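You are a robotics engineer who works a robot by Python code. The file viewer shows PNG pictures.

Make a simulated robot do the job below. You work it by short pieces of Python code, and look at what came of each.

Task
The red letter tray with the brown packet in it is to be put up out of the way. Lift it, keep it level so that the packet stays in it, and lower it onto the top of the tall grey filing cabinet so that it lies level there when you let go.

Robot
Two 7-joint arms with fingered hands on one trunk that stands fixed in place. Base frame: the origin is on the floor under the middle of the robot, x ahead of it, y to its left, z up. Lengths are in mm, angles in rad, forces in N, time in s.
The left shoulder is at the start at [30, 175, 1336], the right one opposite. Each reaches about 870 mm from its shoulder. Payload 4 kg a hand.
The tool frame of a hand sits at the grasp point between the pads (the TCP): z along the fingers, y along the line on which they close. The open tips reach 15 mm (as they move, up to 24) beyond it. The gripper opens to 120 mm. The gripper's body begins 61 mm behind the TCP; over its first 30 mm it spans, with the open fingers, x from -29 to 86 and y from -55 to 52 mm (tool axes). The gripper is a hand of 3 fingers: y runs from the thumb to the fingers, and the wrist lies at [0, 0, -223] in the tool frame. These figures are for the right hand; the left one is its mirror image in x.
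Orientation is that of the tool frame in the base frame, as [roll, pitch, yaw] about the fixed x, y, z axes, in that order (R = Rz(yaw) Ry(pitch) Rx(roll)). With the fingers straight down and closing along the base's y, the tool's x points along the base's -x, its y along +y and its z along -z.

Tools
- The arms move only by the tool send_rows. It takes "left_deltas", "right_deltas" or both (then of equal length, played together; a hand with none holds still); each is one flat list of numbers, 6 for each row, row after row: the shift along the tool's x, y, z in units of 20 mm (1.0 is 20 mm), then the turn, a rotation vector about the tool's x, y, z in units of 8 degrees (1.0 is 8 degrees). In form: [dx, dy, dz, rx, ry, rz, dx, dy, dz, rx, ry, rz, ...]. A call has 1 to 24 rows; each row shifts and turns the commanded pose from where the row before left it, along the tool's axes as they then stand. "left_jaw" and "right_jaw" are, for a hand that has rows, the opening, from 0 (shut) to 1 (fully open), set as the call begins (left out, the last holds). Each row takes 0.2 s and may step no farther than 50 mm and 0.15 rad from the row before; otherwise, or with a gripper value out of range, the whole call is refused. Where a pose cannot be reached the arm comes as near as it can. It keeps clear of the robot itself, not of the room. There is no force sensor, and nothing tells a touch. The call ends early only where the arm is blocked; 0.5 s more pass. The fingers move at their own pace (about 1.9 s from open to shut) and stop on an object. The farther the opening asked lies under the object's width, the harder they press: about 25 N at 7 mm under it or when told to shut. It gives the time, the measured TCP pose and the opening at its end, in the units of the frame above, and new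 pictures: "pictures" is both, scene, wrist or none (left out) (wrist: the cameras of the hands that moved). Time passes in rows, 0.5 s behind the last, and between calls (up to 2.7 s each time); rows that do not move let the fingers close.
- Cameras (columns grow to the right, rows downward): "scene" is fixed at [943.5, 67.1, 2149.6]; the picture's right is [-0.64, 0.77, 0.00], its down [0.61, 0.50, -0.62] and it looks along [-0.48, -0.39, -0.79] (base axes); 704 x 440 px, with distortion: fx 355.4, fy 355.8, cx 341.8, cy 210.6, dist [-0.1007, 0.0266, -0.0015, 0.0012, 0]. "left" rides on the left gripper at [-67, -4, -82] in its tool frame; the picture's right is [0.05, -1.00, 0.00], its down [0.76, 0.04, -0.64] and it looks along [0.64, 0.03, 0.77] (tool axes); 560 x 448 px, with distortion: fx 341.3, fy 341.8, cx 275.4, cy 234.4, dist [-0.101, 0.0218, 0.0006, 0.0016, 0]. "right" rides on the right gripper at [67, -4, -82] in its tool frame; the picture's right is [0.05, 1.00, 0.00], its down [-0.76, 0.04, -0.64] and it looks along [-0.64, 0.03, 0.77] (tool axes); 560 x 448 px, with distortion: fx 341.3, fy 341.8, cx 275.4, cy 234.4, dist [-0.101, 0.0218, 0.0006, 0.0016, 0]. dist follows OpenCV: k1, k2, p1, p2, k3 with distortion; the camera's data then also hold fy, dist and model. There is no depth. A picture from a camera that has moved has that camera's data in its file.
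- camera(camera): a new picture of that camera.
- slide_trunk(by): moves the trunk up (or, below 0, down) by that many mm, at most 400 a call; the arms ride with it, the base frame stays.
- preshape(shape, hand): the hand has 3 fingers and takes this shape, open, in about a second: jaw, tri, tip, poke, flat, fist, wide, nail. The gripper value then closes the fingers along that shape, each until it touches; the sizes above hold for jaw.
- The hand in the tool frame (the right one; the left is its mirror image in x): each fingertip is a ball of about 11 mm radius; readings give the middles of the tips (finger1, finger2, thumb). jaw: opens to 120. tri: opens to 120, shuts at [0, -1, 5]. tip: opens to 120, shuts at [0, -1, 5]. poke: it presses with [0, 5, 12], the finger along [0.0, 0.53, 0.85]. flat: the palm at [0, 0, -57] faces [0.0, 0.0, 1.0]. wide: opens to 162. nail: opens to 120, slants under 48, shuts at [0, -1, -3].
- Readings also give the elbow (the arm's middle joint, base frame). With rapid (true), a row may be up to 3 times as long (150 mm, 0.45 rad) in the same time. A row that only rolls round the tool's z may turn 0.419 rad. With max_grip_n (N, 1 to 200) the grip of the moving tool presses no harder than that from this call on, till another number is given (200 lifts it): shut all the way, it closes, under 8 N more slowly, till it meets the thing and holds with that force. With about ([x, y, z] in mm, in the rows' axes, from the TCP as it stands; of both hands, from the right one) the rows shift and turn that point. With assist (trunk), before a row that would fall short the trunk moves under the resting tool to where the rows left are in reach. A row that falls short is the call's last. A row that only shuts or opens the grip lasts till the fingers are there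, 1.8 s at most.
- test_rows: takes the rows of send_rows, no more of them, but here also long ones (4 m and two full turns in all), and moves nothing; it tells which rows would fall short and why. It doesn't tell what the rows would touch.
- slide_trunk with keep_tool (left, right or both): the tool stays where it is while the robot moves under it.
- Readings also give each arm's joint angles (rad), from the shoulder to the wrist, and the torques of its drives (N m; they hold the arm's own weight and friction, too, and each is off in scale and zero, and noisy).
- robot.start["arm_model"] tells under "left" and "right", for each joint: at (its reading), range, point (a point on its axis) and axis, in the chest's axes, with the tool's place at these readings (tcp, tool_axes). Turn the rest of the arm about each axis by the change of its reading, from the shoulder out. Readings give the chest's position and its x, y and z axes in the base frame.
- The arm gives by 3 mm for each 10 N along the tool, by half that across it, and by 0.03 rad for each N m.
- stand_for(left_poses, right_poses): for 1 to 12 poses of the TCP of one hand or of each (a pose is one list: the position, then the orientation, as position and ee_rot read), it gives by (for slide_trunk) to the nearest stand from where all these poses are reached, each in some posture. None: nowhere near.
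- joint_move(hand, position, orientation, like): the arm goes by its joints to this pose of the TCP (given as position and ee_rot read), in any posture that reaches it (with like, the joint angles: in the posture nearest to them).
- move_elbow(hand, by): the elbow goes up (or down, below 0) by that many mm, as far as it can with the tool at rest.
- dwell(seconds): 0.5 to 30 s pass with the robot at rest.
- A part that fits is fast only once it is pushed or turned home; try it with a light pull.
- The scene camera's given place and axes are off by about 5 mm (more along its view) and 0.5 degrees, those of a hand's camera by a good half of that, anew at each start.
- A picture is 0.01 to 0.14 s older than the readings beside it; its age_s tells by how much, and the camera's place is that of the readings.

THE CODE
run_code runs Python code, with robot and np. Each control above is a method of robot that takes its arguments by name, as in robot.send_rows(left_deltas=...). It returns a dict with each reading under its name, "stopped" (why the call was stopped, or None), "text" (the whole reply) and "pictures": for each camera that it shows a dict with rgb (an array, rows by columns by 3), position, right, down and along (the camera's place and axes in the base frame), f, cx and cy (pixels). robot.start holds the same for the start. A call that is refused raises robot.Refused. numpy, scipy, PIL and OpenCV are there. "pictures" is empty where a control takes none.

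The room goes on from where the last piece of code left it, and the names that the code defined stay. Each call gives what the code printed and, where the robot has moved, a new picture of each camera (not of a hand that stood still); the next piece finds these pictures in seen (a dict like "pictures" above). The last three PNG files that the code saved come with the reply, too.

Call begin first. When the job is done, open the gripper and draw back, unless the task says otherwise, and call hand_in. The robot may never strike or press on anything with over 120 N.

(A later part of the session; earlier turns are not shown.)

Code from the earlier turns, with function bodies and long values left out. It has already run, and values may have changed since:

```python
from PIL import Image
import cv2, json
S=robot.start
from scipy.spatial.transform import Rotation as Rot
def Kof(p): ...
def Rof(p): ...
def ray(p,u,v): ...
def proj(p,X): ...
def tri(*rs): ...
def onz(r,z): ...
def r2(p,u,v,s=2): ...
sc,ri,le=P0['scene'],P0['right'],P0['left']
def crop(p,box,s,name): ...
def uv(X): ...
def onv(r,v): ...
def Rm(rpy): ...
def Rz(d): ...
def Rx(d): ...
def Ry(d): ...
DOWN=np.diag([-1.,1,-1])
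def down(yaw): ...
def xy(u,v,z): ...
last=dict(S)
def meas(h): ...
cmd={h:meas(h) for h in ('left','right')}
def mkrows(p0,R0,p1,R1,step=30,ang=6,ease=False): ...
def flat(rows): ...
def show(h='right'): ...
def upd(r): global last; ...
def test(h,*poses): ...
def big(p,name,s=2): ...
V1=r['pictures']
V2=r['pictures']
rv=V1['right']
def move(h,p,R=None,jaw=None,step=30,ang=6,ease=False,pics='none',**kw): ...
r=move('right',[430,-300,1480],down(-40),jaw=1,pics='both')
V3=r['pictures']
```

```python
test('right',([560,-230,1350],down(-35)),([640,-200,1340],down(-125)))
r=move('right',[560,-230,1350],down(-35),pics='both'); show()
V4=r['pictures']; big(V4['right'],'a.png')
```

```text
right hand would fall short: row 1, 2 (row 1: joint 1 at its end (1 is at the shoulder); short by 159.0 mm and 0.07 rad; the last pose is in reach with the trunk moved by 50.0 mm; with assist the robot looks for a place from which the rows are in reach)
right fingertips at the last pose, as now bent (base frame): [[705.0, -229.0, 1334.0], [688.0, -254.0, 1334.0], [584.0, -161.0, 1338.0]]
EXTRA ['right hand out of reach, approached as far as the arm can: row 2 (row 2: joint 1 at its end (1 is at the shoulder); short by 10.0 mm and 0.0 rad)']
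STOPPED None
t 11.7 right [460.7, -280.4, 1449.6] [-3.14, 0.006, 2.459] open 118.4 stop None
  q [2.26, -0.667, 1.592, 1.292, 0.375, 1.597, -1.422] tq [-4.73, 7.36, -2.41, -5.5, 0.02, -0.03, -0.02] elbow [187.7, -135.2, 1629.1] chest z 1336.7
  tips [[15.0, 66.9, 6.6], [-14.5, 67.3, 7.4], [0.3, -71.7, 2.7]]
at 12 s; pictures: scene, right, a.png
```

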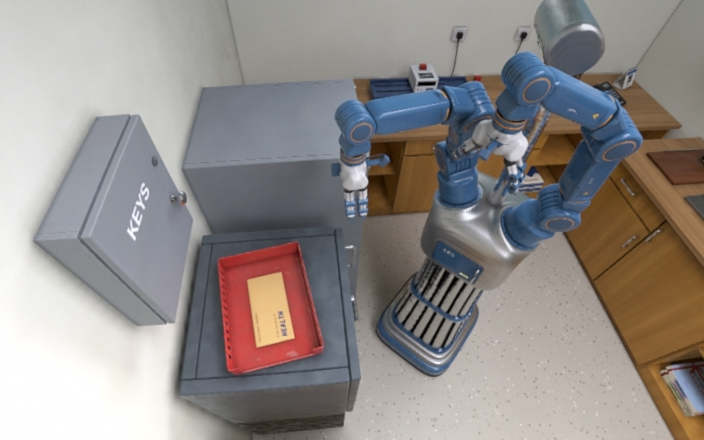

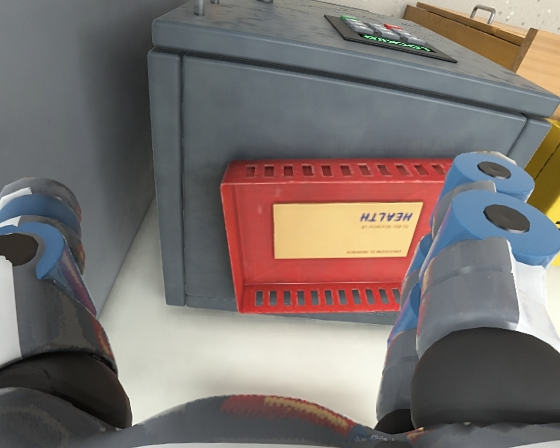

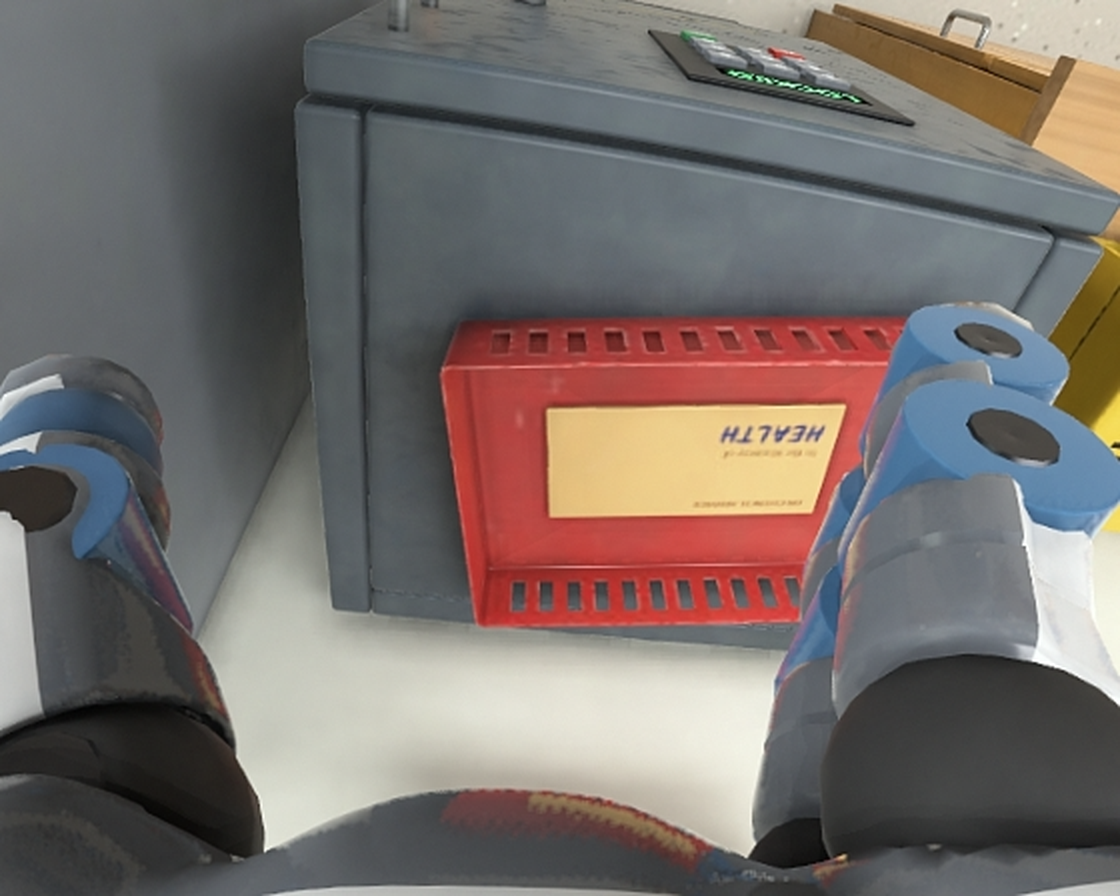

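```python
from scipy.optimize import least_squares
AM=S['arm_model']
def fk(h,q,cz=1336,full=False):
    m=AM[h]; R=np.eye(3); t=np.zeros(3); pts=[]
    for i in range(7):
        a=np.array(m['axis'][i]);a/=np.linalg.norm(a);c=np.array(m['point'][i])
        pts.append(R@c+t+[0,0,cz])
        Ri=Rot.from_rotvec(a*(q[i]-m['at'][i])).as_matrix()
        t=t+R@(c-Ri@c); R=R@Ri
    p=R@np.array(m['tcp'])+t+[0,0,cz]; Rt=R@np.array(m['tool_axes']).T
    return (p,Rt,pts) if full else (p,Rt)
print(fk('right',last['right_joint angles']),meas('right'))
def ik(h,p,R,q0,cz=1336,w=2.0):
    rg=np.array(AM[h]['range']); q0=np.clip(q0,rg[:,0]+.03,rg[:,1]-.03)
    def f(q):
        pp,RR=fk(h,q,cz); return np.r_[pp-p,300*Rot.from_matrix(RR@R.T).as_rotvec(),w*(q-q0)]
    s=least_squares(f,q0,bounds=(rg[:,0]+.02,rg[:,1]-.02)); return s.x.round(2),round(float(np.linalg.norm(s.fun[:6])),1)
for cz in (1336,1236,1436):
  for yaw in (-125,55):
    for tilt in (0,20,35):
        R=down(yaw)@Rx(-tilt if yaw<0 else tilt)
        q,e=ik('right',np.array([640,-290,1135.]),R,np.array([0.2,.8,0.1,1.0,0,1,0 if yaw<0 else -2.5]),cz)
        print(cz,yaw,tilt,R[:,2].round(2),q,e,fk('right',q,cz,True)[2][3].round(0))
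```

```text
(array([ 459.46972056, -281.70881693, 1448.62206089]), array([[-0.77557099,  0.63125394,  0.0028567 ],
       [ 0.63123921,  0.77557406, -0.00468424],
       [-0.00517254, -0.00182972, -0.99998497]])) (array([ 460.7, -280.4, 1449.6]), array([[-0.7759259 ,  0.6308135 ,  0.00365095],
       [ 0.63079553,  0.77593285, -0.00502062],
       [-0.00599996, -0.00159262, -0.99998073]]))
1336 -125 0 [ 0.  0. -1.] [ 0.09  1.12 -0.2   0.76 -0.17  1.22  0.49] 0.0 [ 343. -247. 1430.]
1336 -125 20 [ 0.28 -0.2  -0.94] [-0.16  0.95 -0.49  1.3  -0.2   0.6   0.64] 0.0 [ 318. -205. 1504.]
1336 -125 35 [ 0.47 -0.33 -0.82] [-0.45  1.05 -0.87  1.55  0.12  0.21  0.53] 0.1 [ 312. -125. 1509.]
1336 55 0 [ 0.  0. -1.] [ 0.13  1.11 -0.1   0.76 -0.27  1.22 -2.61] 0.0 [ 341. -256. 1430.]
1336 55 20 [ 0.28 -0.2  -0.94] [-0.07  0.91 -0.32  1.3  -0.44  0.63 -2.35] 0.0 [ 314. -228. 1506.]
1336 55 35 [ 0.47 -0.33 -0.82] [-0.41  1.01 -0.79  1.55 -0.22  0.21 -2.32] 0.1 [ 311. -140. 1515.]
1236 -125 0 [ 0.  0. -1.] [ 0.06  1.04 -0.18  0.6  -0.2   1.46  0.49] 0.1 [ 334. -245. 1357.]
1236 -125 20 [ 0.28 -0.2  -0.94] [-0.16  0.78 -0.38  1.24 -0.33  0.83  0.67] 0.0 [ 286. -222. 1446.]
1236 -125 35 [ 0.47 -0.33 -0.82] [-0.51  0.83 -0.85  1.52 -0.17  0.41  0.69] 0.1 [ 271. -148. 1466.]
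1236 55 0 [ 0.  0. -1.] [ 0.08  1.04 -0.09  0.6  -0.27  1.46 -2.63] 0.1 [ 334. -248. 1356.]
1236 55 20 [ 0.28 -0.2  -0.94] [-0.07  0.76 -0.22  1.24 -0.48  0.86 -2.38] 0.0 [ 284. -240. 1444.]
1236 55 35 [ 0.47 -0.33 -0.82] [-0.37  0.75 -0.6   1.52 -0.59  0.47 -2.14] 0.1 [ 269. -185. 1470.]
1436 -125 0 [ 0.  0. -1.] [ 0.15  1.3  -0.21  0.7  -0.16  1.08  0.48] 0.0 [ 355. -247. 1469.]
1436 -125 20 [ 0.28 -0.2  -0.94] [-0.12  1.16 -0.54  1.26 -0.07  0.45  0.58] 0.0 [ 347. -192. 1541.]
1436 -125 35 [ 0.47 -0.33 -0.82] [-0.35  1.25 -0.82  1.48  0.3   0.07  0.44] 0.0 [ 343. -122. 1542.]
1436 55 0 [ 0.  0. -1.] [ 0.18  1.29 -0.12  0.7  -0.26  1.09 -2.62] 0.0 [ 353. -254. 1469.]
1436 55 20 [ 0.28 -0.2  -0.94] [-0.04  1.12 -0.39  1.26 -0.35  0.46 -2.37] 0.0 [ 344. -215. 1544.]
1436 55 35 [ 0.47 -0.33 -0.82] [-0.33  1.24 -0.79  1.48 -0.02  0.06 -2.4 ] 0.1 [ 344. -128. 1543.]
at 12 s; pictures: none, as the robot has not moved
```

```python
def rpy(R): return [float(x) for x in Rot.from_matrix(R).as_euler('xyz')]
def jmove(h,p,R,like):
    r=upd(robot.joint_move(hand=h,position=[float(x) for x in p],orientation=rpy(R),like=[float(x) for x in like]))
    cmd[h]=(np.array(p,float),R); show(h); return r
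p=np.array([540,-250,1420.]);R=down(-35)
q,e=ik('right',p,R,np.array([0.1,.6,-0.1,1.0,0,1.5,-1])); print(q,e)
q0=np.array(last['right_joint angles'])
for s in np.linspace(0,1,8):
    a,b,c=fk('right',q0+(q-q0)*s,1336,True); print(uv(a),uv(c[3]),uv(c[5]))
```

```text
[-0.14  0.56 -0.14  0.97 -0.27  1.62 -0.95] 0.0
[ 126.  524. 1449.] [  37.  230. 1628.] [ 126.  523. 1671.]
[  95.  504. 1551.] [ -30.  190. 1660.] [  61.  466. 1768.]
[  47.  502. 1603.] [ -99.  187. 1668.] [ -20.  451. 1809.]
[  14.  524. 1604.] [-150.  217. 1659.] [ -76.  481. 1803.]
[  17.  558. 1567.] [-166.  267. 1641.] [ -79.  536. 1767.]
[  61.  582. 1513.] [-142.  316. 1621.] [ -22.  584. 1719.]
[ 129.  583. 1458.] [ -83.  345. 1604.] [  81.  597. 1675.]
[ 206.  558. 1419.] [  -5.  338. 1592.] [ 205.  559. 1642.]
at 12 s; pictures: none, as the robot has not moved
```

```python
jmove('right',p,R,q)
test('right',([570,-215,1340],down(-35)))
r=move('right',[570,-215,1340],down(-35),jaw=1,pics='both'); show()
V5=r['pictures']; big(V5['right'],'a.png')
```

```text
t 17.0 right [539.9, -250.2, 1420.2] [3.137, 0.0, 2.529] open 118.4 stop None
  q [-0.126, 0.552, -0.112, 0.974, -0.29, 1.623, -0.942] tq [-5.37, -14.23, 1.73, -5.59, 0.06, -0.03, -0.06] elbow [235.3, -247.4, 1594.2] chest z 1336.1
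  tips [[15.0, 66.9, 6.6], [-14.5, 67.3, 7.4], [0.3, -71.7, 2.7]]
every row is in reach
right fingertips at the last pose, as now bent (base frame): [[596.0, -151.0, 1333.0], [621.0, -169.0, 1333.0], [529.0, -274.0, 1337.0]]
err [ 0.3  0.6 -1.3] [-0.   0.  -0.1]
t 18.3 right [570.3, -214.4, 1338.7] [-3.141, 0.0, 2.529] open 118.4 stop None
  q [-0.129, 0.66, -0.105, 1.075, -0.288, 1.433, -0.869] tq [-6.29, -16.12, 1.89, -6.1, 0.04, 0.05, -0.01] elbow [261.9, -232.6, 1570.6] chest z 1336.1
  tips [[15.0, 66.9, 6.6], [-14.5, 67.3, 7.4], [0.3, -71.7, 2.7]]
at 18 s; pictures: scene, right, a.png
```

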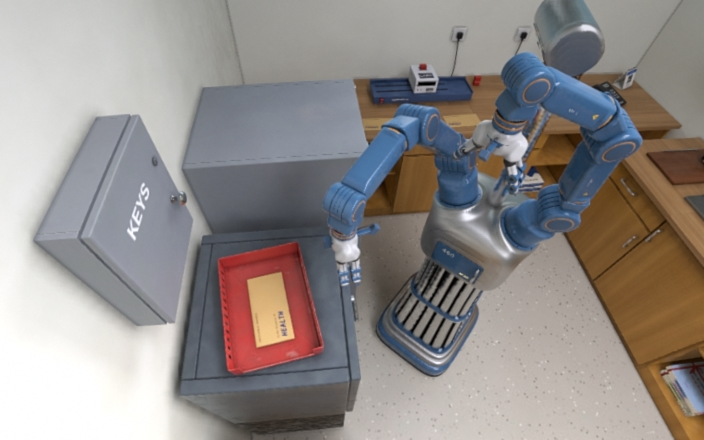

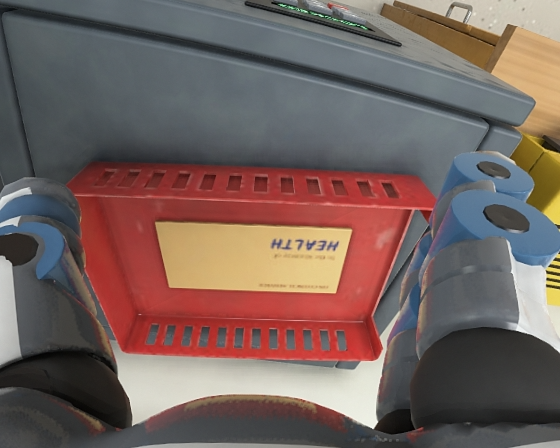

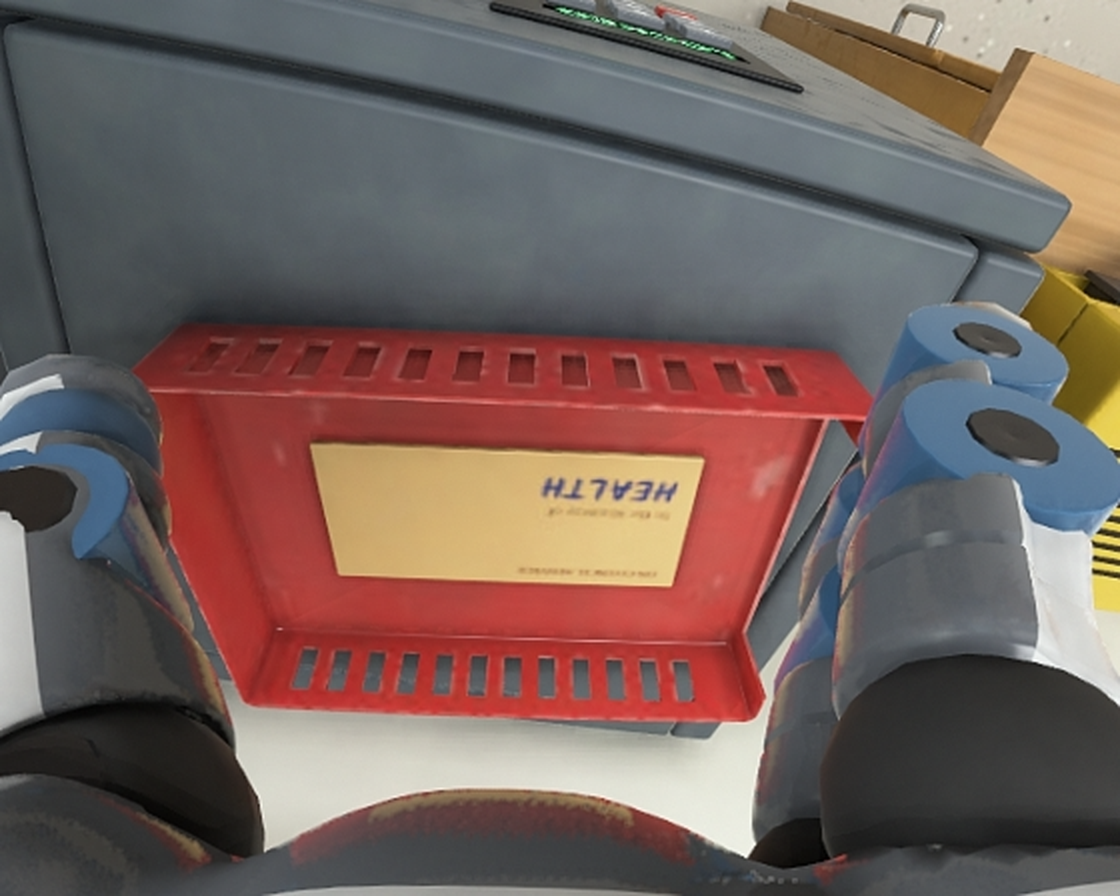

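```python
pa,Ra=[660,-200,1300],down(-125)@Rx(-20)
pb,Rb=[560,-370,1300],down(45)@Rx(15)
test('right',(pb,Rb),([570,-260,1330],down(-35)),(pa,Ra))
r=move('right',pb,Rb,pics='both'); show()
V6=r['pictures']; big(V6['right'],'a.png')
if not r.get('bad'):
    r=move('right',[570,-260,1330],down(-35))
    r=move('right',pa,Ra,pics='both'); show()
    V7=r['pictures']; big(V7['right'],'b.png')
```

```text
every row is in reach
right fingertips at the last pose, as now bent (base frame): [[722.0, -225.0, 1316.0], [705.0, -250.0, 1316.0], [605.0, -162.0, 1273.0]]
err [-0.9 -0.3  0.4] [-0.2 -0.1  0.3]
t 21.6 right [559.1, -370.3, 1300.4] [-2.877, -0.001, -2.351] open 118.4 stop None
  q [0.208, 0.497, 0.058, 1.365, -0.599, 1.059, -2.314] tq [-5.65, -15.34, 2.66, -6.19, -0.23, -0.12, -0.05] elbow [216.1, -301.5, 1581.0] chest z 1336.1
  tips [[15.0, 66.9, 6.6], [-14.5, 67.3, 7.4], [0.3, -71.7, 2.7]]
err [0.1 1.3 1.3] [-0.1 -0.2 -0. ]
err [-0.4  0.5  0.6] [-0.2  0.1 -0.1]
t 28.4 right [659.6, -199.5, 1300.6] [2.791, 0.004, 0.959] open 118.4 stop None
  q [-0.387, 0.866, -0.534, 1.023, -0.185, 1.059, 0.707] tq [-6.47, -16.66, -0.85, -6.41, -0.36, -0.39, 0.02] elbow [289.5, -160.3, 1546.6] chest z 1336.3
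  tips [[15.0, 66.9, 6.6], [-14.5, 67.3, 7.4], [0.3, -71.7, 2.7]]
at 28 s; pictures: scene, right, a.png, b.png
```

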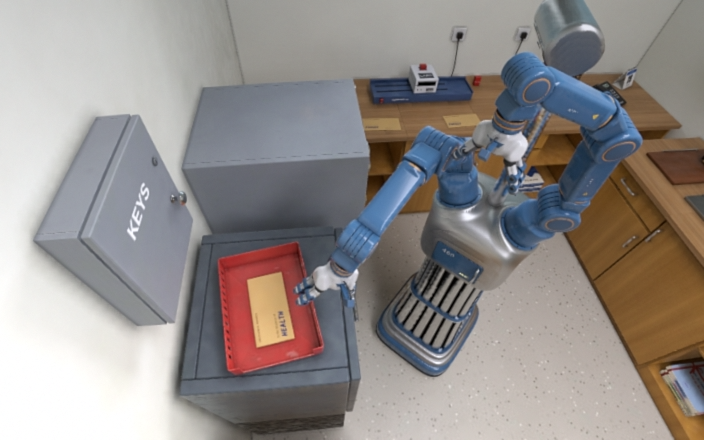

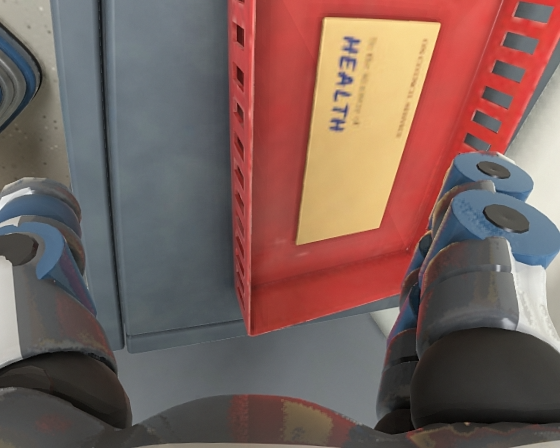

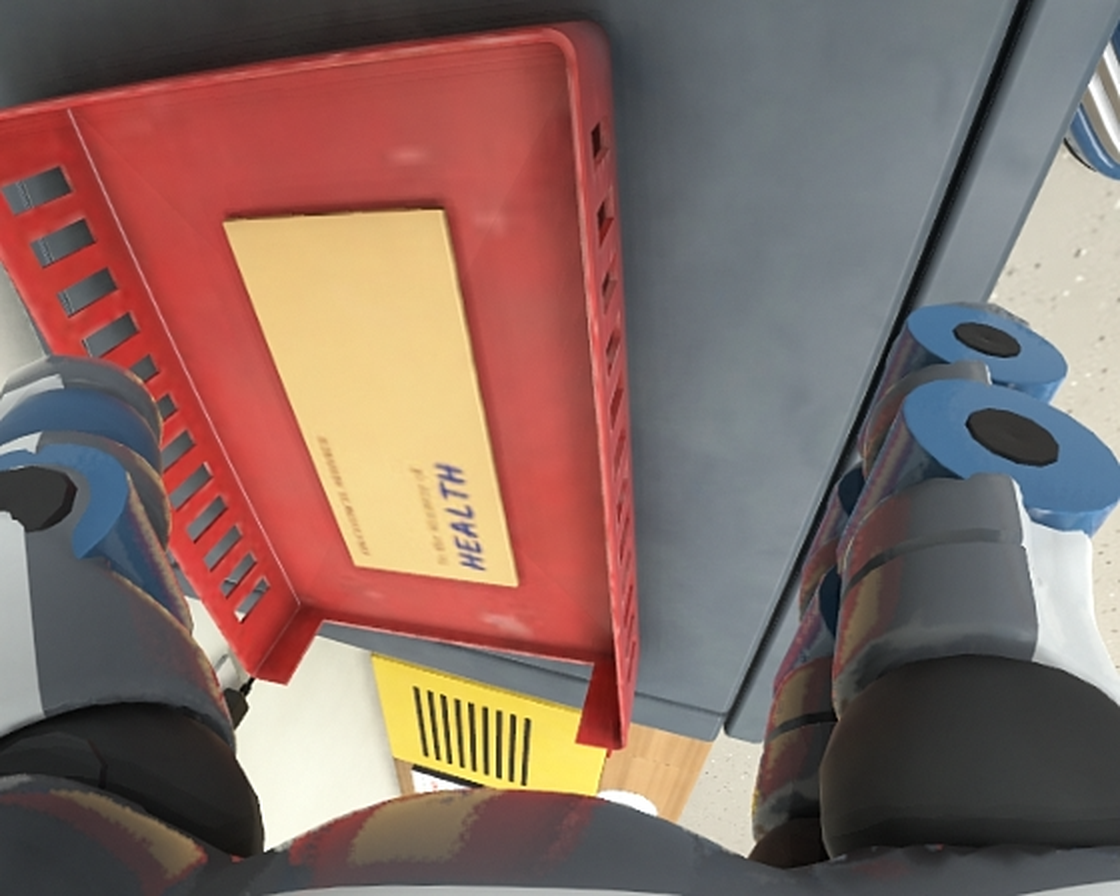

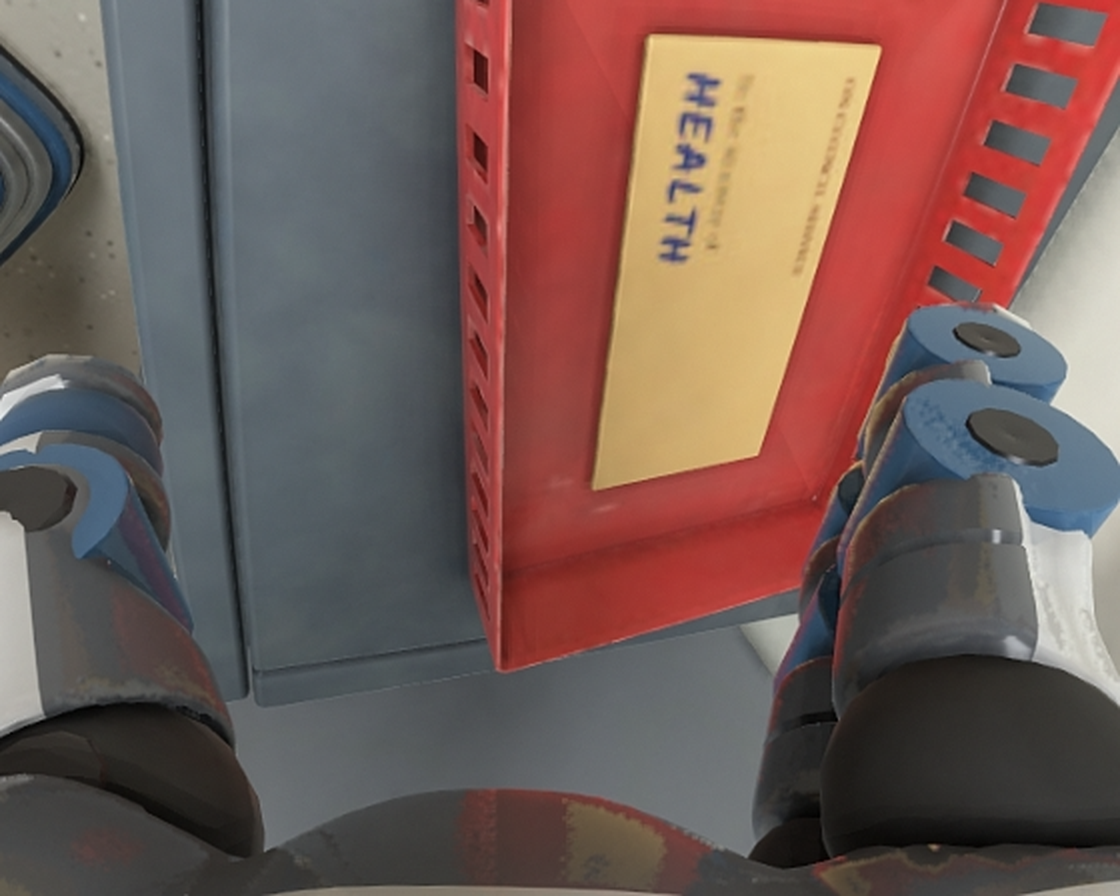

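```python
views={'sc':sc,'0':ri,'1':V1['right'],'3':V3['right'],'4':V4['right'],'5':V5['right'],'6':V6['right'],'7':V7['right']}
obs={
'pk1':{'sc':(495,559),'0':(395,496),'1':(862,393),'3':(595,502),'4':(550,518),'5':(338,575),'6':(223,219),'7':(759,456)},
'pk2':{'sc':(563,544),'0':(449,432),'1':(837,304),'3':(595,398),'4':(546,408),'5':(311,444),'6':(443,209),'7':(592,490)},
'pk3':{'sc':(589,678),'0':(615,529),'1':(1083,201),'4':(846,404),'5':(704,457),'6':(518,587),'7':(648,35)},
'pk4':{'sc':(513,696),'0':(555,580),'1':(1086,303),'4':(812,513),'5':(672,587),'6':(355,565),'7':(882,45)},
'rbn':{'sc':(597,486),'0':(420,380),'1':(766,297),'3':(505,360),'4':(442,369),'6':(568,28),'7':(500,671)},
'rbw':{'sc':(434,520),'0':(302,548),'1':(838,496),'3':(528,606),'4':(477,626),'5':(245,706)},
'rfn':{'sc':(647,697),'0':(709,556),'6':(622,749)},
'rfw':{'sc':(455,741),'0':(560,665),'5':(752,721),'6':(250,677)},
'cabn':{'sc':(738,315),'1':(320,123)},
'cabf':{'sc':(366,336),'1':(626,720)},
'cabf2':{'sc':(407,175),'1':(258,776)},
'safec':{'sc':(405,472),'0':(170,462),'1':(708,537),'3':(385,596),'4':(333,609)},
'seam1':{'sc':(669,471),'0':(482,205),'1':(650,151),'3':(430,120),'4':(366,108),'5':(3,22),'7':(250,672)},
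'seam2':{'sc':(695,734),'0':(769,501),'3':(1071,224),'5':(979,243)},
}
def corr(p,x):
    q=dict(p); R=Rof(p); R2=Rot.from_rotvec(x[:3]).as_matrix()@R
    q['right'],q['down'],q['along']=R2; q['position']=np.array(p['position'])+R.T@x[3:6]; return q
names=list(obs)
X0=np.array([tri(*[r2(views[k],*o) for k,o in obs[n].items()])[0] for n in names])
def res(x):
    cs={k:corr(v,x[:6] if k=='sc' else x[6:12]) for k,v in views.items()}
    X=x[12:].reshape(-1,3); out=[]
    for i,n in enumerate(names):
        for k,o in obs[n].items(): out+=list((proj(cs[k],X[i])[0]-((np.array(o)+.5)/2-.5))/0.8)
    out+=list(x[:3]/.009)+list(x[3:6]/6)+list(x[6:9]/.005)+list(x[9:12]/3)
    return np.array(out)
s=least_squares(res,np.r_[np.zeros(12),X0.ravel()],loss='soft_l1',x_scale='jac')
xs,xr=s.x[:6],s.x[6:12]; print(np.degrees(xs[:3]),xs[3:],np.degrees(xr[:3]),xr[3:],np.std(s.fun))
PT=dict(zip(names,s.x[12:].reshape(-1,3)))
for n in names: print(n,PT[n].round(1),uv(PT[n]))
```

```text
[ 0.49240325 -0.8241248   0.31484536] [ 1.89831188  2.011697   13.49865612] [ 0.30728024  0.08239393 -0.44590326] [5.69119944 1.06428282 0.84677075] 1.0509495625779468
pk1 [ 726.8 -473.  1128.5] [ 179.  848. 1128.]
pk2 [ 638.8 -409.6 1127.9] [ 162.  741. 1128.]
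pk3 [ 764.1 -231.7 1128.9] [ 376.  704. 1129.]
pk4 [ 853.3 -294.9 1128.8] [ 395.  812. 1129.]
rbn [ 545.6 -419.6 1182.1] [  89.  682. 1182.]
rbw [ 749.9 -563.4 1185. ] [ 132.  929. 1185.]
rfn [ 746.  -140.7 1183. ] [ 428.  627. 1183.]
rfw [ 947.7 -286.4 1185.5] [ 468.  873. 1186.]
cabn [ 207.7 -398.4 1316.8] [-135.  429. 1317.]
cabf [ 637.4 -828.2 1324.2] [-135. 1036. 1324.]
cabf2 [  309.2 -1162.4  1318.1] [-603. 1041. 1318.]
safec [ 711.6 -723.3 1117.7] [  -8. 1015. 1118.]
seam1 [ 417.8 -373.3 1116.1] [  31.  559. 1116.]
seam2 [ 725.9  -65.5 1116.4] [ 467.  560. 1116.]
at 28 s; pictures: none, as the robot has not moved
```

```python
def C(p): return corr(p,xr)
def CS(p): return corr(p,xs)
tc=dict(V2['right']); tc.update(position=np.array([67,-4,-82.]))
Rt=Rm([-3.141, 0.005, 1.98]); 
for k in ('right','down','along'): tc[k]=Rt.T@np.array(V2['right'][k])
print(Rt.T@(V2['right']['position']-np.array([300.2, -332.7, 1609.0])))
tc=C(tc)
def onx(r,x):
    o,d=r; return (o+d*(x-o[0])/d[0]).round(1)
for nm,px,x in [('dip',(622,318),27),('pip',(757,421),28),('thumb ip',(265,487),13),('f1 tip left',(497,350),15),('prox inner',(678,600),17),('prox inner2',(735,715),17),('base inner',(822,810),17),('prox outer',(1025,650),17),('th inner',(395,640),0),('th inner2',(328,740),0),('th inner3',(272,845),0),('th outer',(12,715),0),('th dist',(515,490),0),('th tip',(545,480),0),('open dip',(1037,355),27),('open pip',(1075,457),28),('open th ip',(45,490),13)]:
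    print(nm,onx(r2(tc,*px),x))
print(proj(tc,[[15.7,5.4,6.1],[-16.4,5.7,6.3],[0.3,-5.1,1.7]])*2)
```

```text
[ 66.26379259  -3.72599028 -80.93013523]
dip [27.  12.5 -7.5]
pip [ 28.   23.7 -29.2]
thumb ip [ 13.  -28.5 -24.5]
f1 tip left [15.  -3.3  4.1]
prox inner [ 17.   15.9 -42.4]
prox inner2 [ 17.   18.9 -54. ]
base inner [ 17.   23.9 -61.7]
prox outer [ 17.   47.6 -47.7]
th inner [  0.  -12.9 -35.6]
th inner2 [  0.  -17.8 -48.2]
th inner3 [  0.  -20.7 -58.8]
th outer [  0.  -52.5 -47.5]
th dist [ 0.  -0.  -9.3]
th tip [ 0.   4.3 -6.9]
open dip [ 27.   64.9 -11. ]
open pip [ 28.   55.6 -32.9]
open th ip [ 13.  -54.4 -26.4]
[[556.68537683 340.66628894]
 [548.83418913 500.11593378]
 [484.40255657 439.5364362 ]]
at 28 s; pictures: none, as the robot has not moved
```

```python
cmd['left']=meas('left')
test('left',([330,180,1560],down(0)))
RG=down(-125.7)@Rx(-21)
RP=down(-135)@Rx(-21)
test('right',(xy(250,580,1395),RP),(xy(100,570,1395),RP),(xy(-100,570,1395),RP),(xy(-369,580,1395),RP),(xy(-369,580,1345),RP))
q=np.array(last['right_joint angles'])
for cz in (1336,1436):
  q=np.array(last['right_joint angles'])
  for u in (250,100,-50,-200,-369):
    q,e=ik('right',xy(u,575,1395),RP,q,cz); print(cz,u,q,e,uv(fk('right',q,cz,True)[2][3]))
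```

```text
every row is in reach
left fingertips at the last pose, as now bent (base frame): [[343.0, 251.0, 1556.0], [313.0, 251.0, 1556.0], [328.0, 108.0, 1558.0]]
every row is in reach
right fingertips at the last pose, as now bent (base frame): [[206.0, -706.0, 1362.0], [185.0, -728.0, 1362.0], [103.0, -624.0, 1316.0]]
1336 250 [-0.57  0.59 -0.65  1.23 -0.29  1.17  0.87] 0.0 [  30.  278. 1613.]
1336 100 [-0.61  0.19 -0.72  1.66 -0.51  1.05  0.85] 0.0 [ -98.  263. 1649.]
1336 -50 [-0.5  -0.17 -0.74  1.85 -0.71  1.07  0.72] 0.0 [-218.  239. 1636.]
1336 -200 [-0.41 -0.43 -0.86  1.82 -0.79  1.13  0.42] 0.0 [-295.  200. 1605.]
1336 -369 [-0.51 -0.62 -1.12  1.52 -0.85  1.27  0.02] 0.0 [-348.  190. 1559.]
1436 250 [-0.56  0.66 -0.68  1.46 -0.27  0.88  0.92] 0.0 [  49.  281. 1702.]
1436 100 [-0.58  0.31 -0.83  1.87 -0.48  0.72  0.87] 0.0 [ -63.  273. 1743.]
1436 -50 [-0.47 -0.04 -0.91  2.06 -0.72  0.71  0.76] 0.0 [-183.  254. 1742.]
1436 -200 [-0.39 -0.31 -1.09  2.03 -0.78  0.75  0.42] 0.0 [-270.  217. 1717.]
1436 -369 [-0.5  -0.59 -1.36  1.73 -0.83  0.94  0.02] 0.0 [-347.  191. 1660.]
at 28 s; pictures: scene
```

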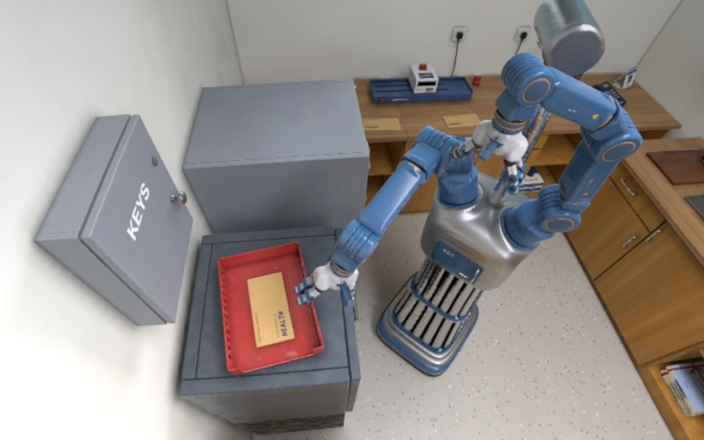

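```python
r=move('left',[330,180,1560],down(0)); show('left')
r=move('right',xy(250,570,1440),RP); show()
r=move('right',xy(0,520,1440),RP,pics='both'); show(); V8=r['pictures']; big(V8['right'],'a.png')
if not r.get('bad'):
    r=move('right',xy(-130,540,1440),RP,pics='both'); show(); V9=r['pictures']; big(V9['right'],'b.png')
if not r.get('bad'):
    r=move('right',xy(-369,560,1440),RP,pics='both'); show(); V10=r['pictures']; big(V10['right'],'c.png')
```

```text
err [-2.1  1.4  0.8] [-0.  0. -0.]
t 31.0 left [327.9, 181.4, 1560.8] [-3.141, 0.0, 3.141] open 119.9 stop None
  q [-0.857, 0.002, -0.394, 1.389, -0.33, 1.895, 1.95] tq [-2.54, -1.54, 4.59, -7.47, 0.12, 0.02, 0.05] elbow [63.4, 274.2, 1654.8] chest z 1336.3
  tips [[-14.1, 70.4, 4.8], [15.2, 71.1, 5.6], [0.1, -71.1, 3.5]]
err [ 1.1 -0.6 -1. ] [-0.4 -0.  -0.1]
t 32.9 right [580.9, -226.9, 1439.0] [2.77, 0.004, 0.784] open 118.4 stop None
  q [-0.581, 0.585, -0.648, 1.101, -0.284, 1.309, 0.841] tq [-4.88, -11.46, 0.31, -6.91, -0.26, -0.21, -0.06] elbow [218.1, -173.7, 1616.4] chest z 1336.3
  tips [[15.0, 66.9, 6.6], [-14.5, 67.3, 7.4], [0.3, -71.7, 2.7]]
err [-0.3  1.   0.5] [-0.4 -0.   0. ]
t 35.2 right [367.4, -366.7, 1440.5] [2.77, 0.004, 0.786] open 118.4 stop None
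  q [-0.764, -0.26, -0.656, 1.861, -0.813, 1.33, 0.984] tq [-2.0, 2.18, 3.42, -5.97, -0.26, -0.14, -0.04] elbow [1.5, -338.0, 1625.1] chest z 1335.3
  tips [[15.0, 66.9, 6.6], [-14.5, 67.3, 7.4], [0.3, -71.7, 2.7]]
err [-0.5 -1.2  0.4] [-0.1 -0.1  0. ]
t 36.8 right [289.4, -475.0, 1440.4] [2.773, 0.0, 0.786] open 118.4 stop None
  q [-0.688, -0.532, -0.709, 1.845, -0.942, 1.429, 0.742] tq [-0.6, 6.46, 4.93, -4.74, -0.33, -0.3, 0.03] elbow [-67.5, -385.8, 1578.7] chest z 1335.4
  tips [[15.0, 66.9, 6.6], [-14.5, 67.3, 7.4], [0.3, -71.7, 2.7]]
err [-1.3  1.  -1.6] [-0.  -0.2  0. ]
t 39.0 right [133.8, -655.9, 1438.4] [2.773, -0.002, 0.786] open 118.4 stop None
  q [-0.654, -0.789, -0.888, 1.442, -1.093, 1.58, 0.131] tq [1.35, 12.55, 6.05, -2.4, -0.1, -0.51, 0.02] elbow [-125.6, -408.5, 1518.6] chest z 1336.2
  tips [[15.0, 66.9, 6.6], [-14.5, 67.3, 7.4], [0.3, -71.7, 2.7]]
at 39 s; pictures: scene, right, left, a.png, b.png, c.png
```

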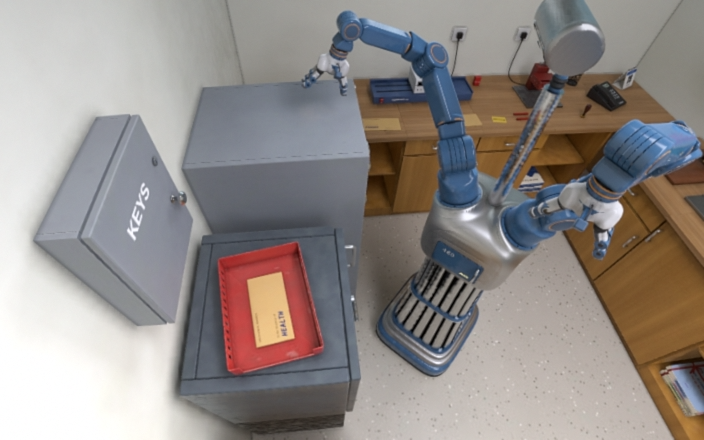

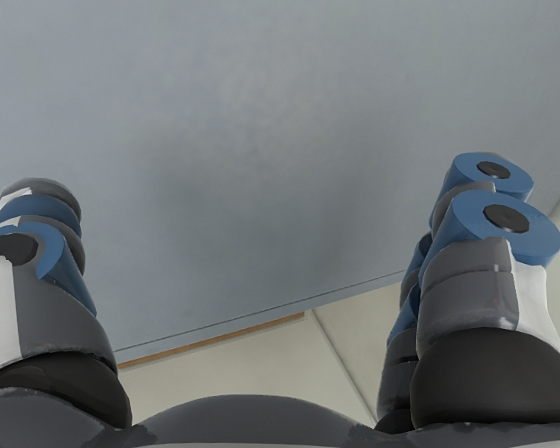

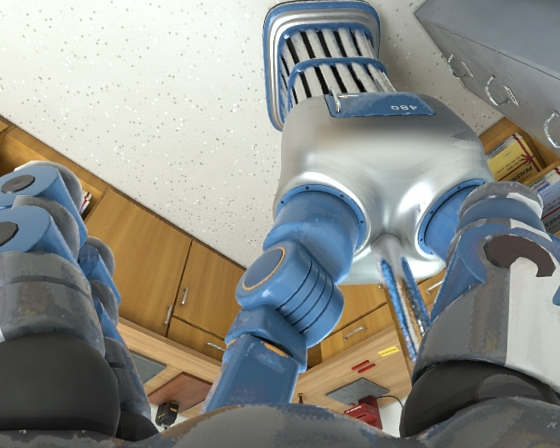

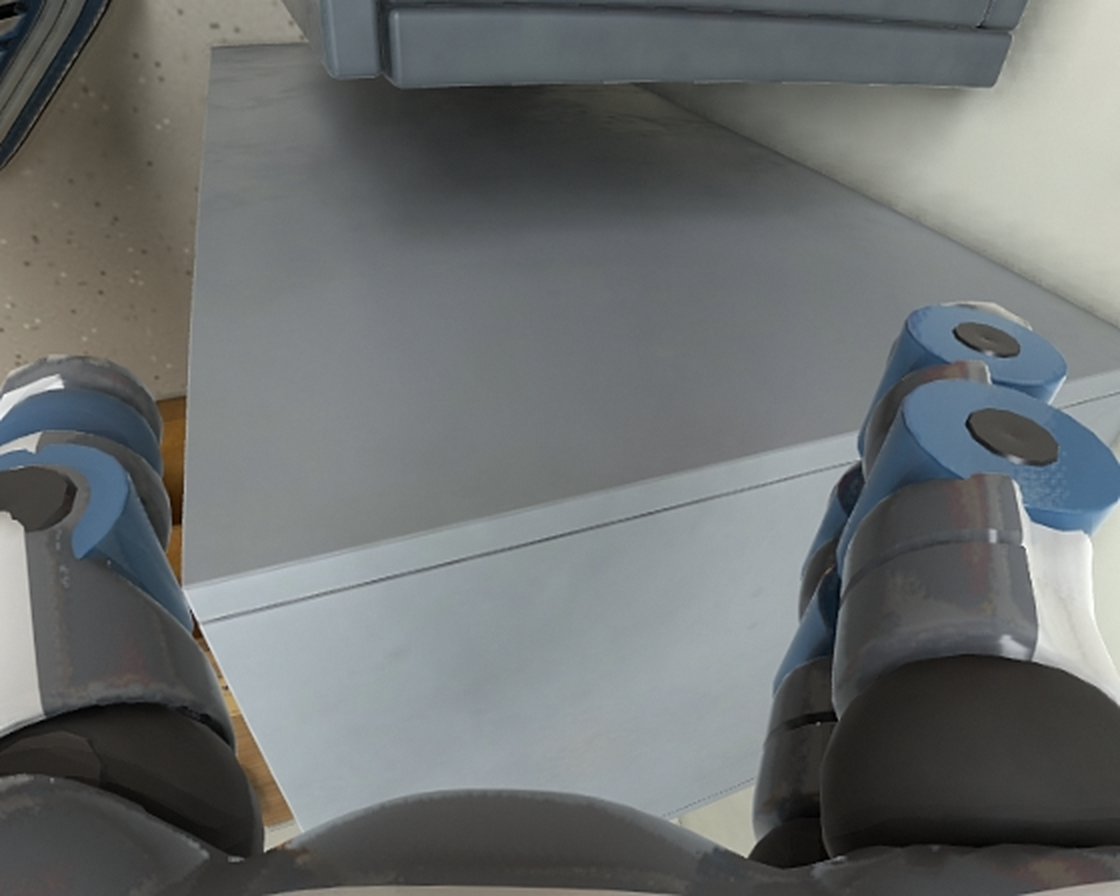

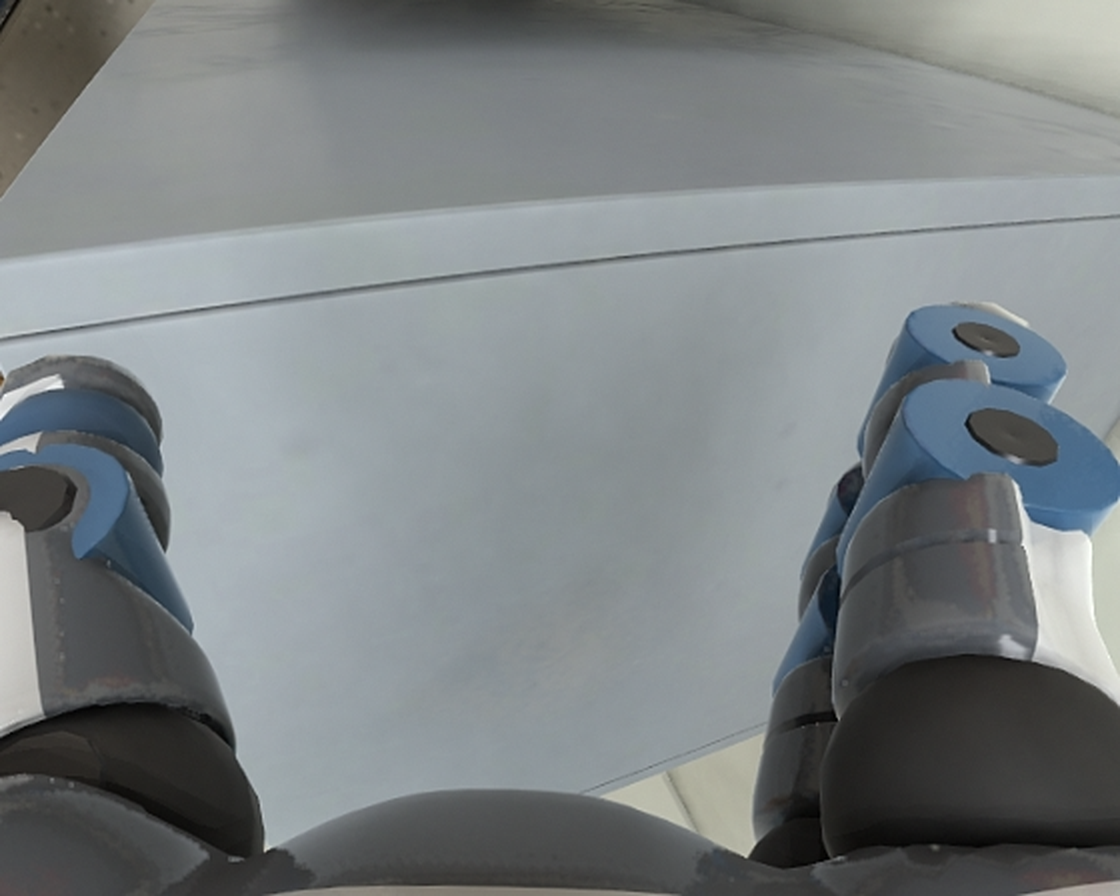

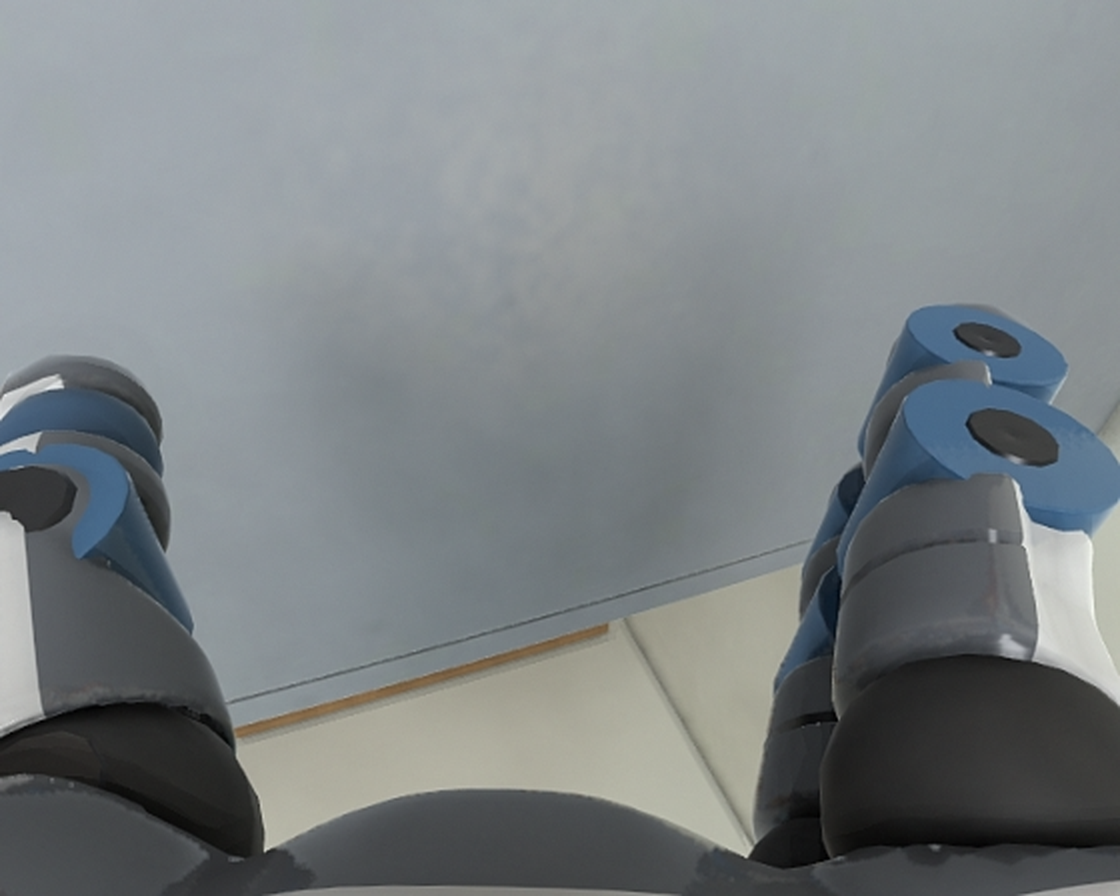

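```python
c8,c9,c10,c1=C(V8['right']),C(V9['right']),C(V10['right']),C(V1['right'])
print('corner',tri(r2(c8,183,589),r2(c1,320,123)),'seam end',tri(r2(c8,201,624),r2(c1,286,138)))
for z in (1314,1318,1322,1326):
    print(z,[ round(float((onz(r2(c,*q),z)[:2].sum())*.70711),1) for c,q in [(c8,(201,624)),(c8,(500,549)),(c8,(850,462)),(c9,(0,340)),(c9,(560,265)),(c9,(1110,216)),(c1,(286,138)),(c1,(606,722))]], 'far',[uv(onz(r2(c,*q),z))[0] for c,q in [(c10,(240,739)),(c10,(790,568)),(c9,(755,737))]])
r=move('right',xy(-100,545,1440),RP)
r=move('right',xy(250,600,1400),RP); show()
r=move('right',[641,-287,1260],RG,jaw=0.25,pics='both'); show(); V11=r['pictures']
```

```text
corner (array([ 208.1, -398.1, 1319. ]), [0.5, 0.5]) seam end (array([ 194. , -412.8, 1320. ]), [1.0, 1.0])
1314 [-162.4, -161.4, -162.8, -159.9, -161.0, -162.2, -156.7, -160.0] far [np.float64(-625.0), np.float64(-617.0), np.float64(-623.0)]
1318 [-157.8, -156.8, -158.3, -158.1, -159.1, -160.3, -155.0, -158.3] far [np.float64(-619.0), np.float64(-611.0), np.float64(-612.0)]
1322 [-153.2, -152.2, -153.7, -156.2, -157.3, -158.3, -153.2, -156.6] far [np.float64(-612.0), np.float64(-605.0), np.float64(-601.0)]
1326 [-148.7, -147.6, -149.1, -154.3, -155.4, -156.4, -151.5, -154.8] far [np.float64(-606.0), np.float64(-598.0), np.float64(-590.0)]
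err [-0.2 -0.1  0.5] [-0.  -0.2 -0.1]
err [-0.9  0.7 -0.9] [-0.1 -0.1 -0.1]
t 45.0 right [600.1, -246.8, 1399.1] [2.773, 0.0, 0.784] open 118.4 stop None
  q [-0.555, 0.67, -0.759, 1.114, -0.159, 1.203, 0.757] tq [-6.29, -12.97, -0.69, -6.32, -0.32, -0.4, -0.04] elbow [232.7, -166.0, 1598.9] chest z 1336.1
  tips [[15.0, 66.9, 6.6], [-14.5, 67.3, 7.4], [0.3, -71.7, 2.7]]
err [0.5 0.3 2. ] [ 0.3 -0.1 -0. ]
t 47.4 right [641.5, -286.7, 1262.0] [2.776, -0.005, 0.947] open 29.4 stop None
  q [-0.314, 0.801, -0.634, 1.222, -0.098, 0.848, 0.55] tq [-6.49, -15.74, -0.59, -6.55, -0.14, -0.37, -0.01] elbow [282.5, -188.3, 1556.2] chest z 1336.1
  tips [[15.4, 23.8, 3.8], [-15.3, 24.3, 3.6], [0.4, -23.7, 1.9]]
at 47 s; pictures: scene, right
```

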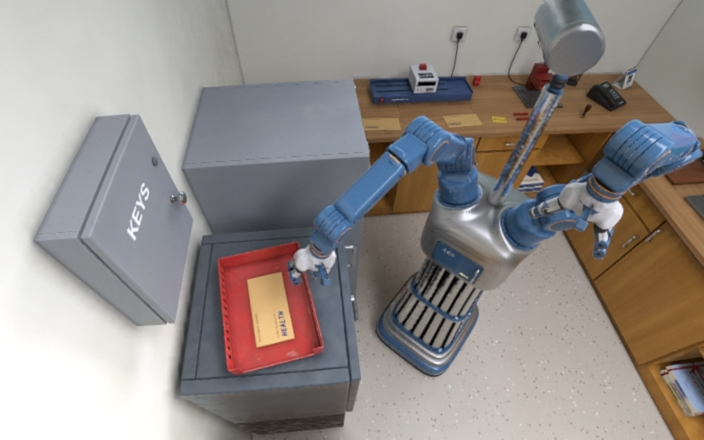

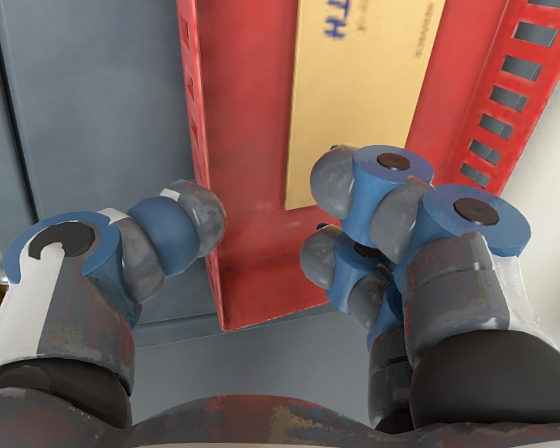

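```python
th=np.radians(54.5); TA=np.array([np.cos(th),np.sin(th),0]); TN=np.array([np.sin(th),-np.cos(th),0]); TC=np.array([747,-352.5,1117.])
TR=np.c_[TA,-TN,[0,0,1]]   # tray frame: x to the open front, y to the robot side, z up
for n in ('pk1','pk2','pk3','pk4','rbn','rbw','rfn','rfw'): print(n,(TR.T@(PT[n]-TC)).round(1))
L2,W2,H=174,126.5,66
PK=np.array([TR.T@(PT[n]-TC) for n in ('pk1','pk2','pk3','pk4')])
def overlay(cam,Rt,ct,name,s=2):
    im=np.array(Image.fromarray(cam['rgb']).resize((cam['rgb'].shape[1]*s,cam['rgb'].shape[0]*s),Image.LANCZOS))
    def poly(P,col):
        P=np.array(P,float)
        for a,b in zip(P,np.roll(P,-1,0)):
            X=(Rt@np.linspace(a,b,40).T).T+ct
            Xc=(Rof(cam)@(X-cam['position']).T).T
            ok=(Xc[:,2]>10)&(np.hypot(Xc[:,0],Xc[:,1])<1.4*Xc[:,2])
            for q in proj(cam,X)[ok]: cv2.circle(im,(int((q[0]+.5)*s),int((q[1]+.5)*s)),1,col,-1)
    for z,col in ((0,(0,255,255)),(H,(0,255,0))): poly([[-L2,-W2,z],[-L2,W2,z],[L2,W2,z],[L2,-W2,z]],col)
    poly(PK,(0,0,255)); Image.fromarray(im).save(name)
overlay(C(V11['right']),TR,TC,'a.png'); overlay(C(V5['right']),TR,TC,'b.png'); overlay(C(V6['right']),TR,TC,'c.png')
```

```text
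pk1 [-109.8  -53.5   11.5]
pk2 [-109.3   54.9   10.9]
pk3 [108.3  56.2  11.9]
pk4 [108.6 -53.1  11.8]
rbn [-171.6  125.    65.1]
rbw [-170.  -124.8   68. ]
rfn [171.9 123.8  66. ]
rfw [ 170.4 -125.    68.5]
at 47 s; pictures: a.png, b.png, c.png
```

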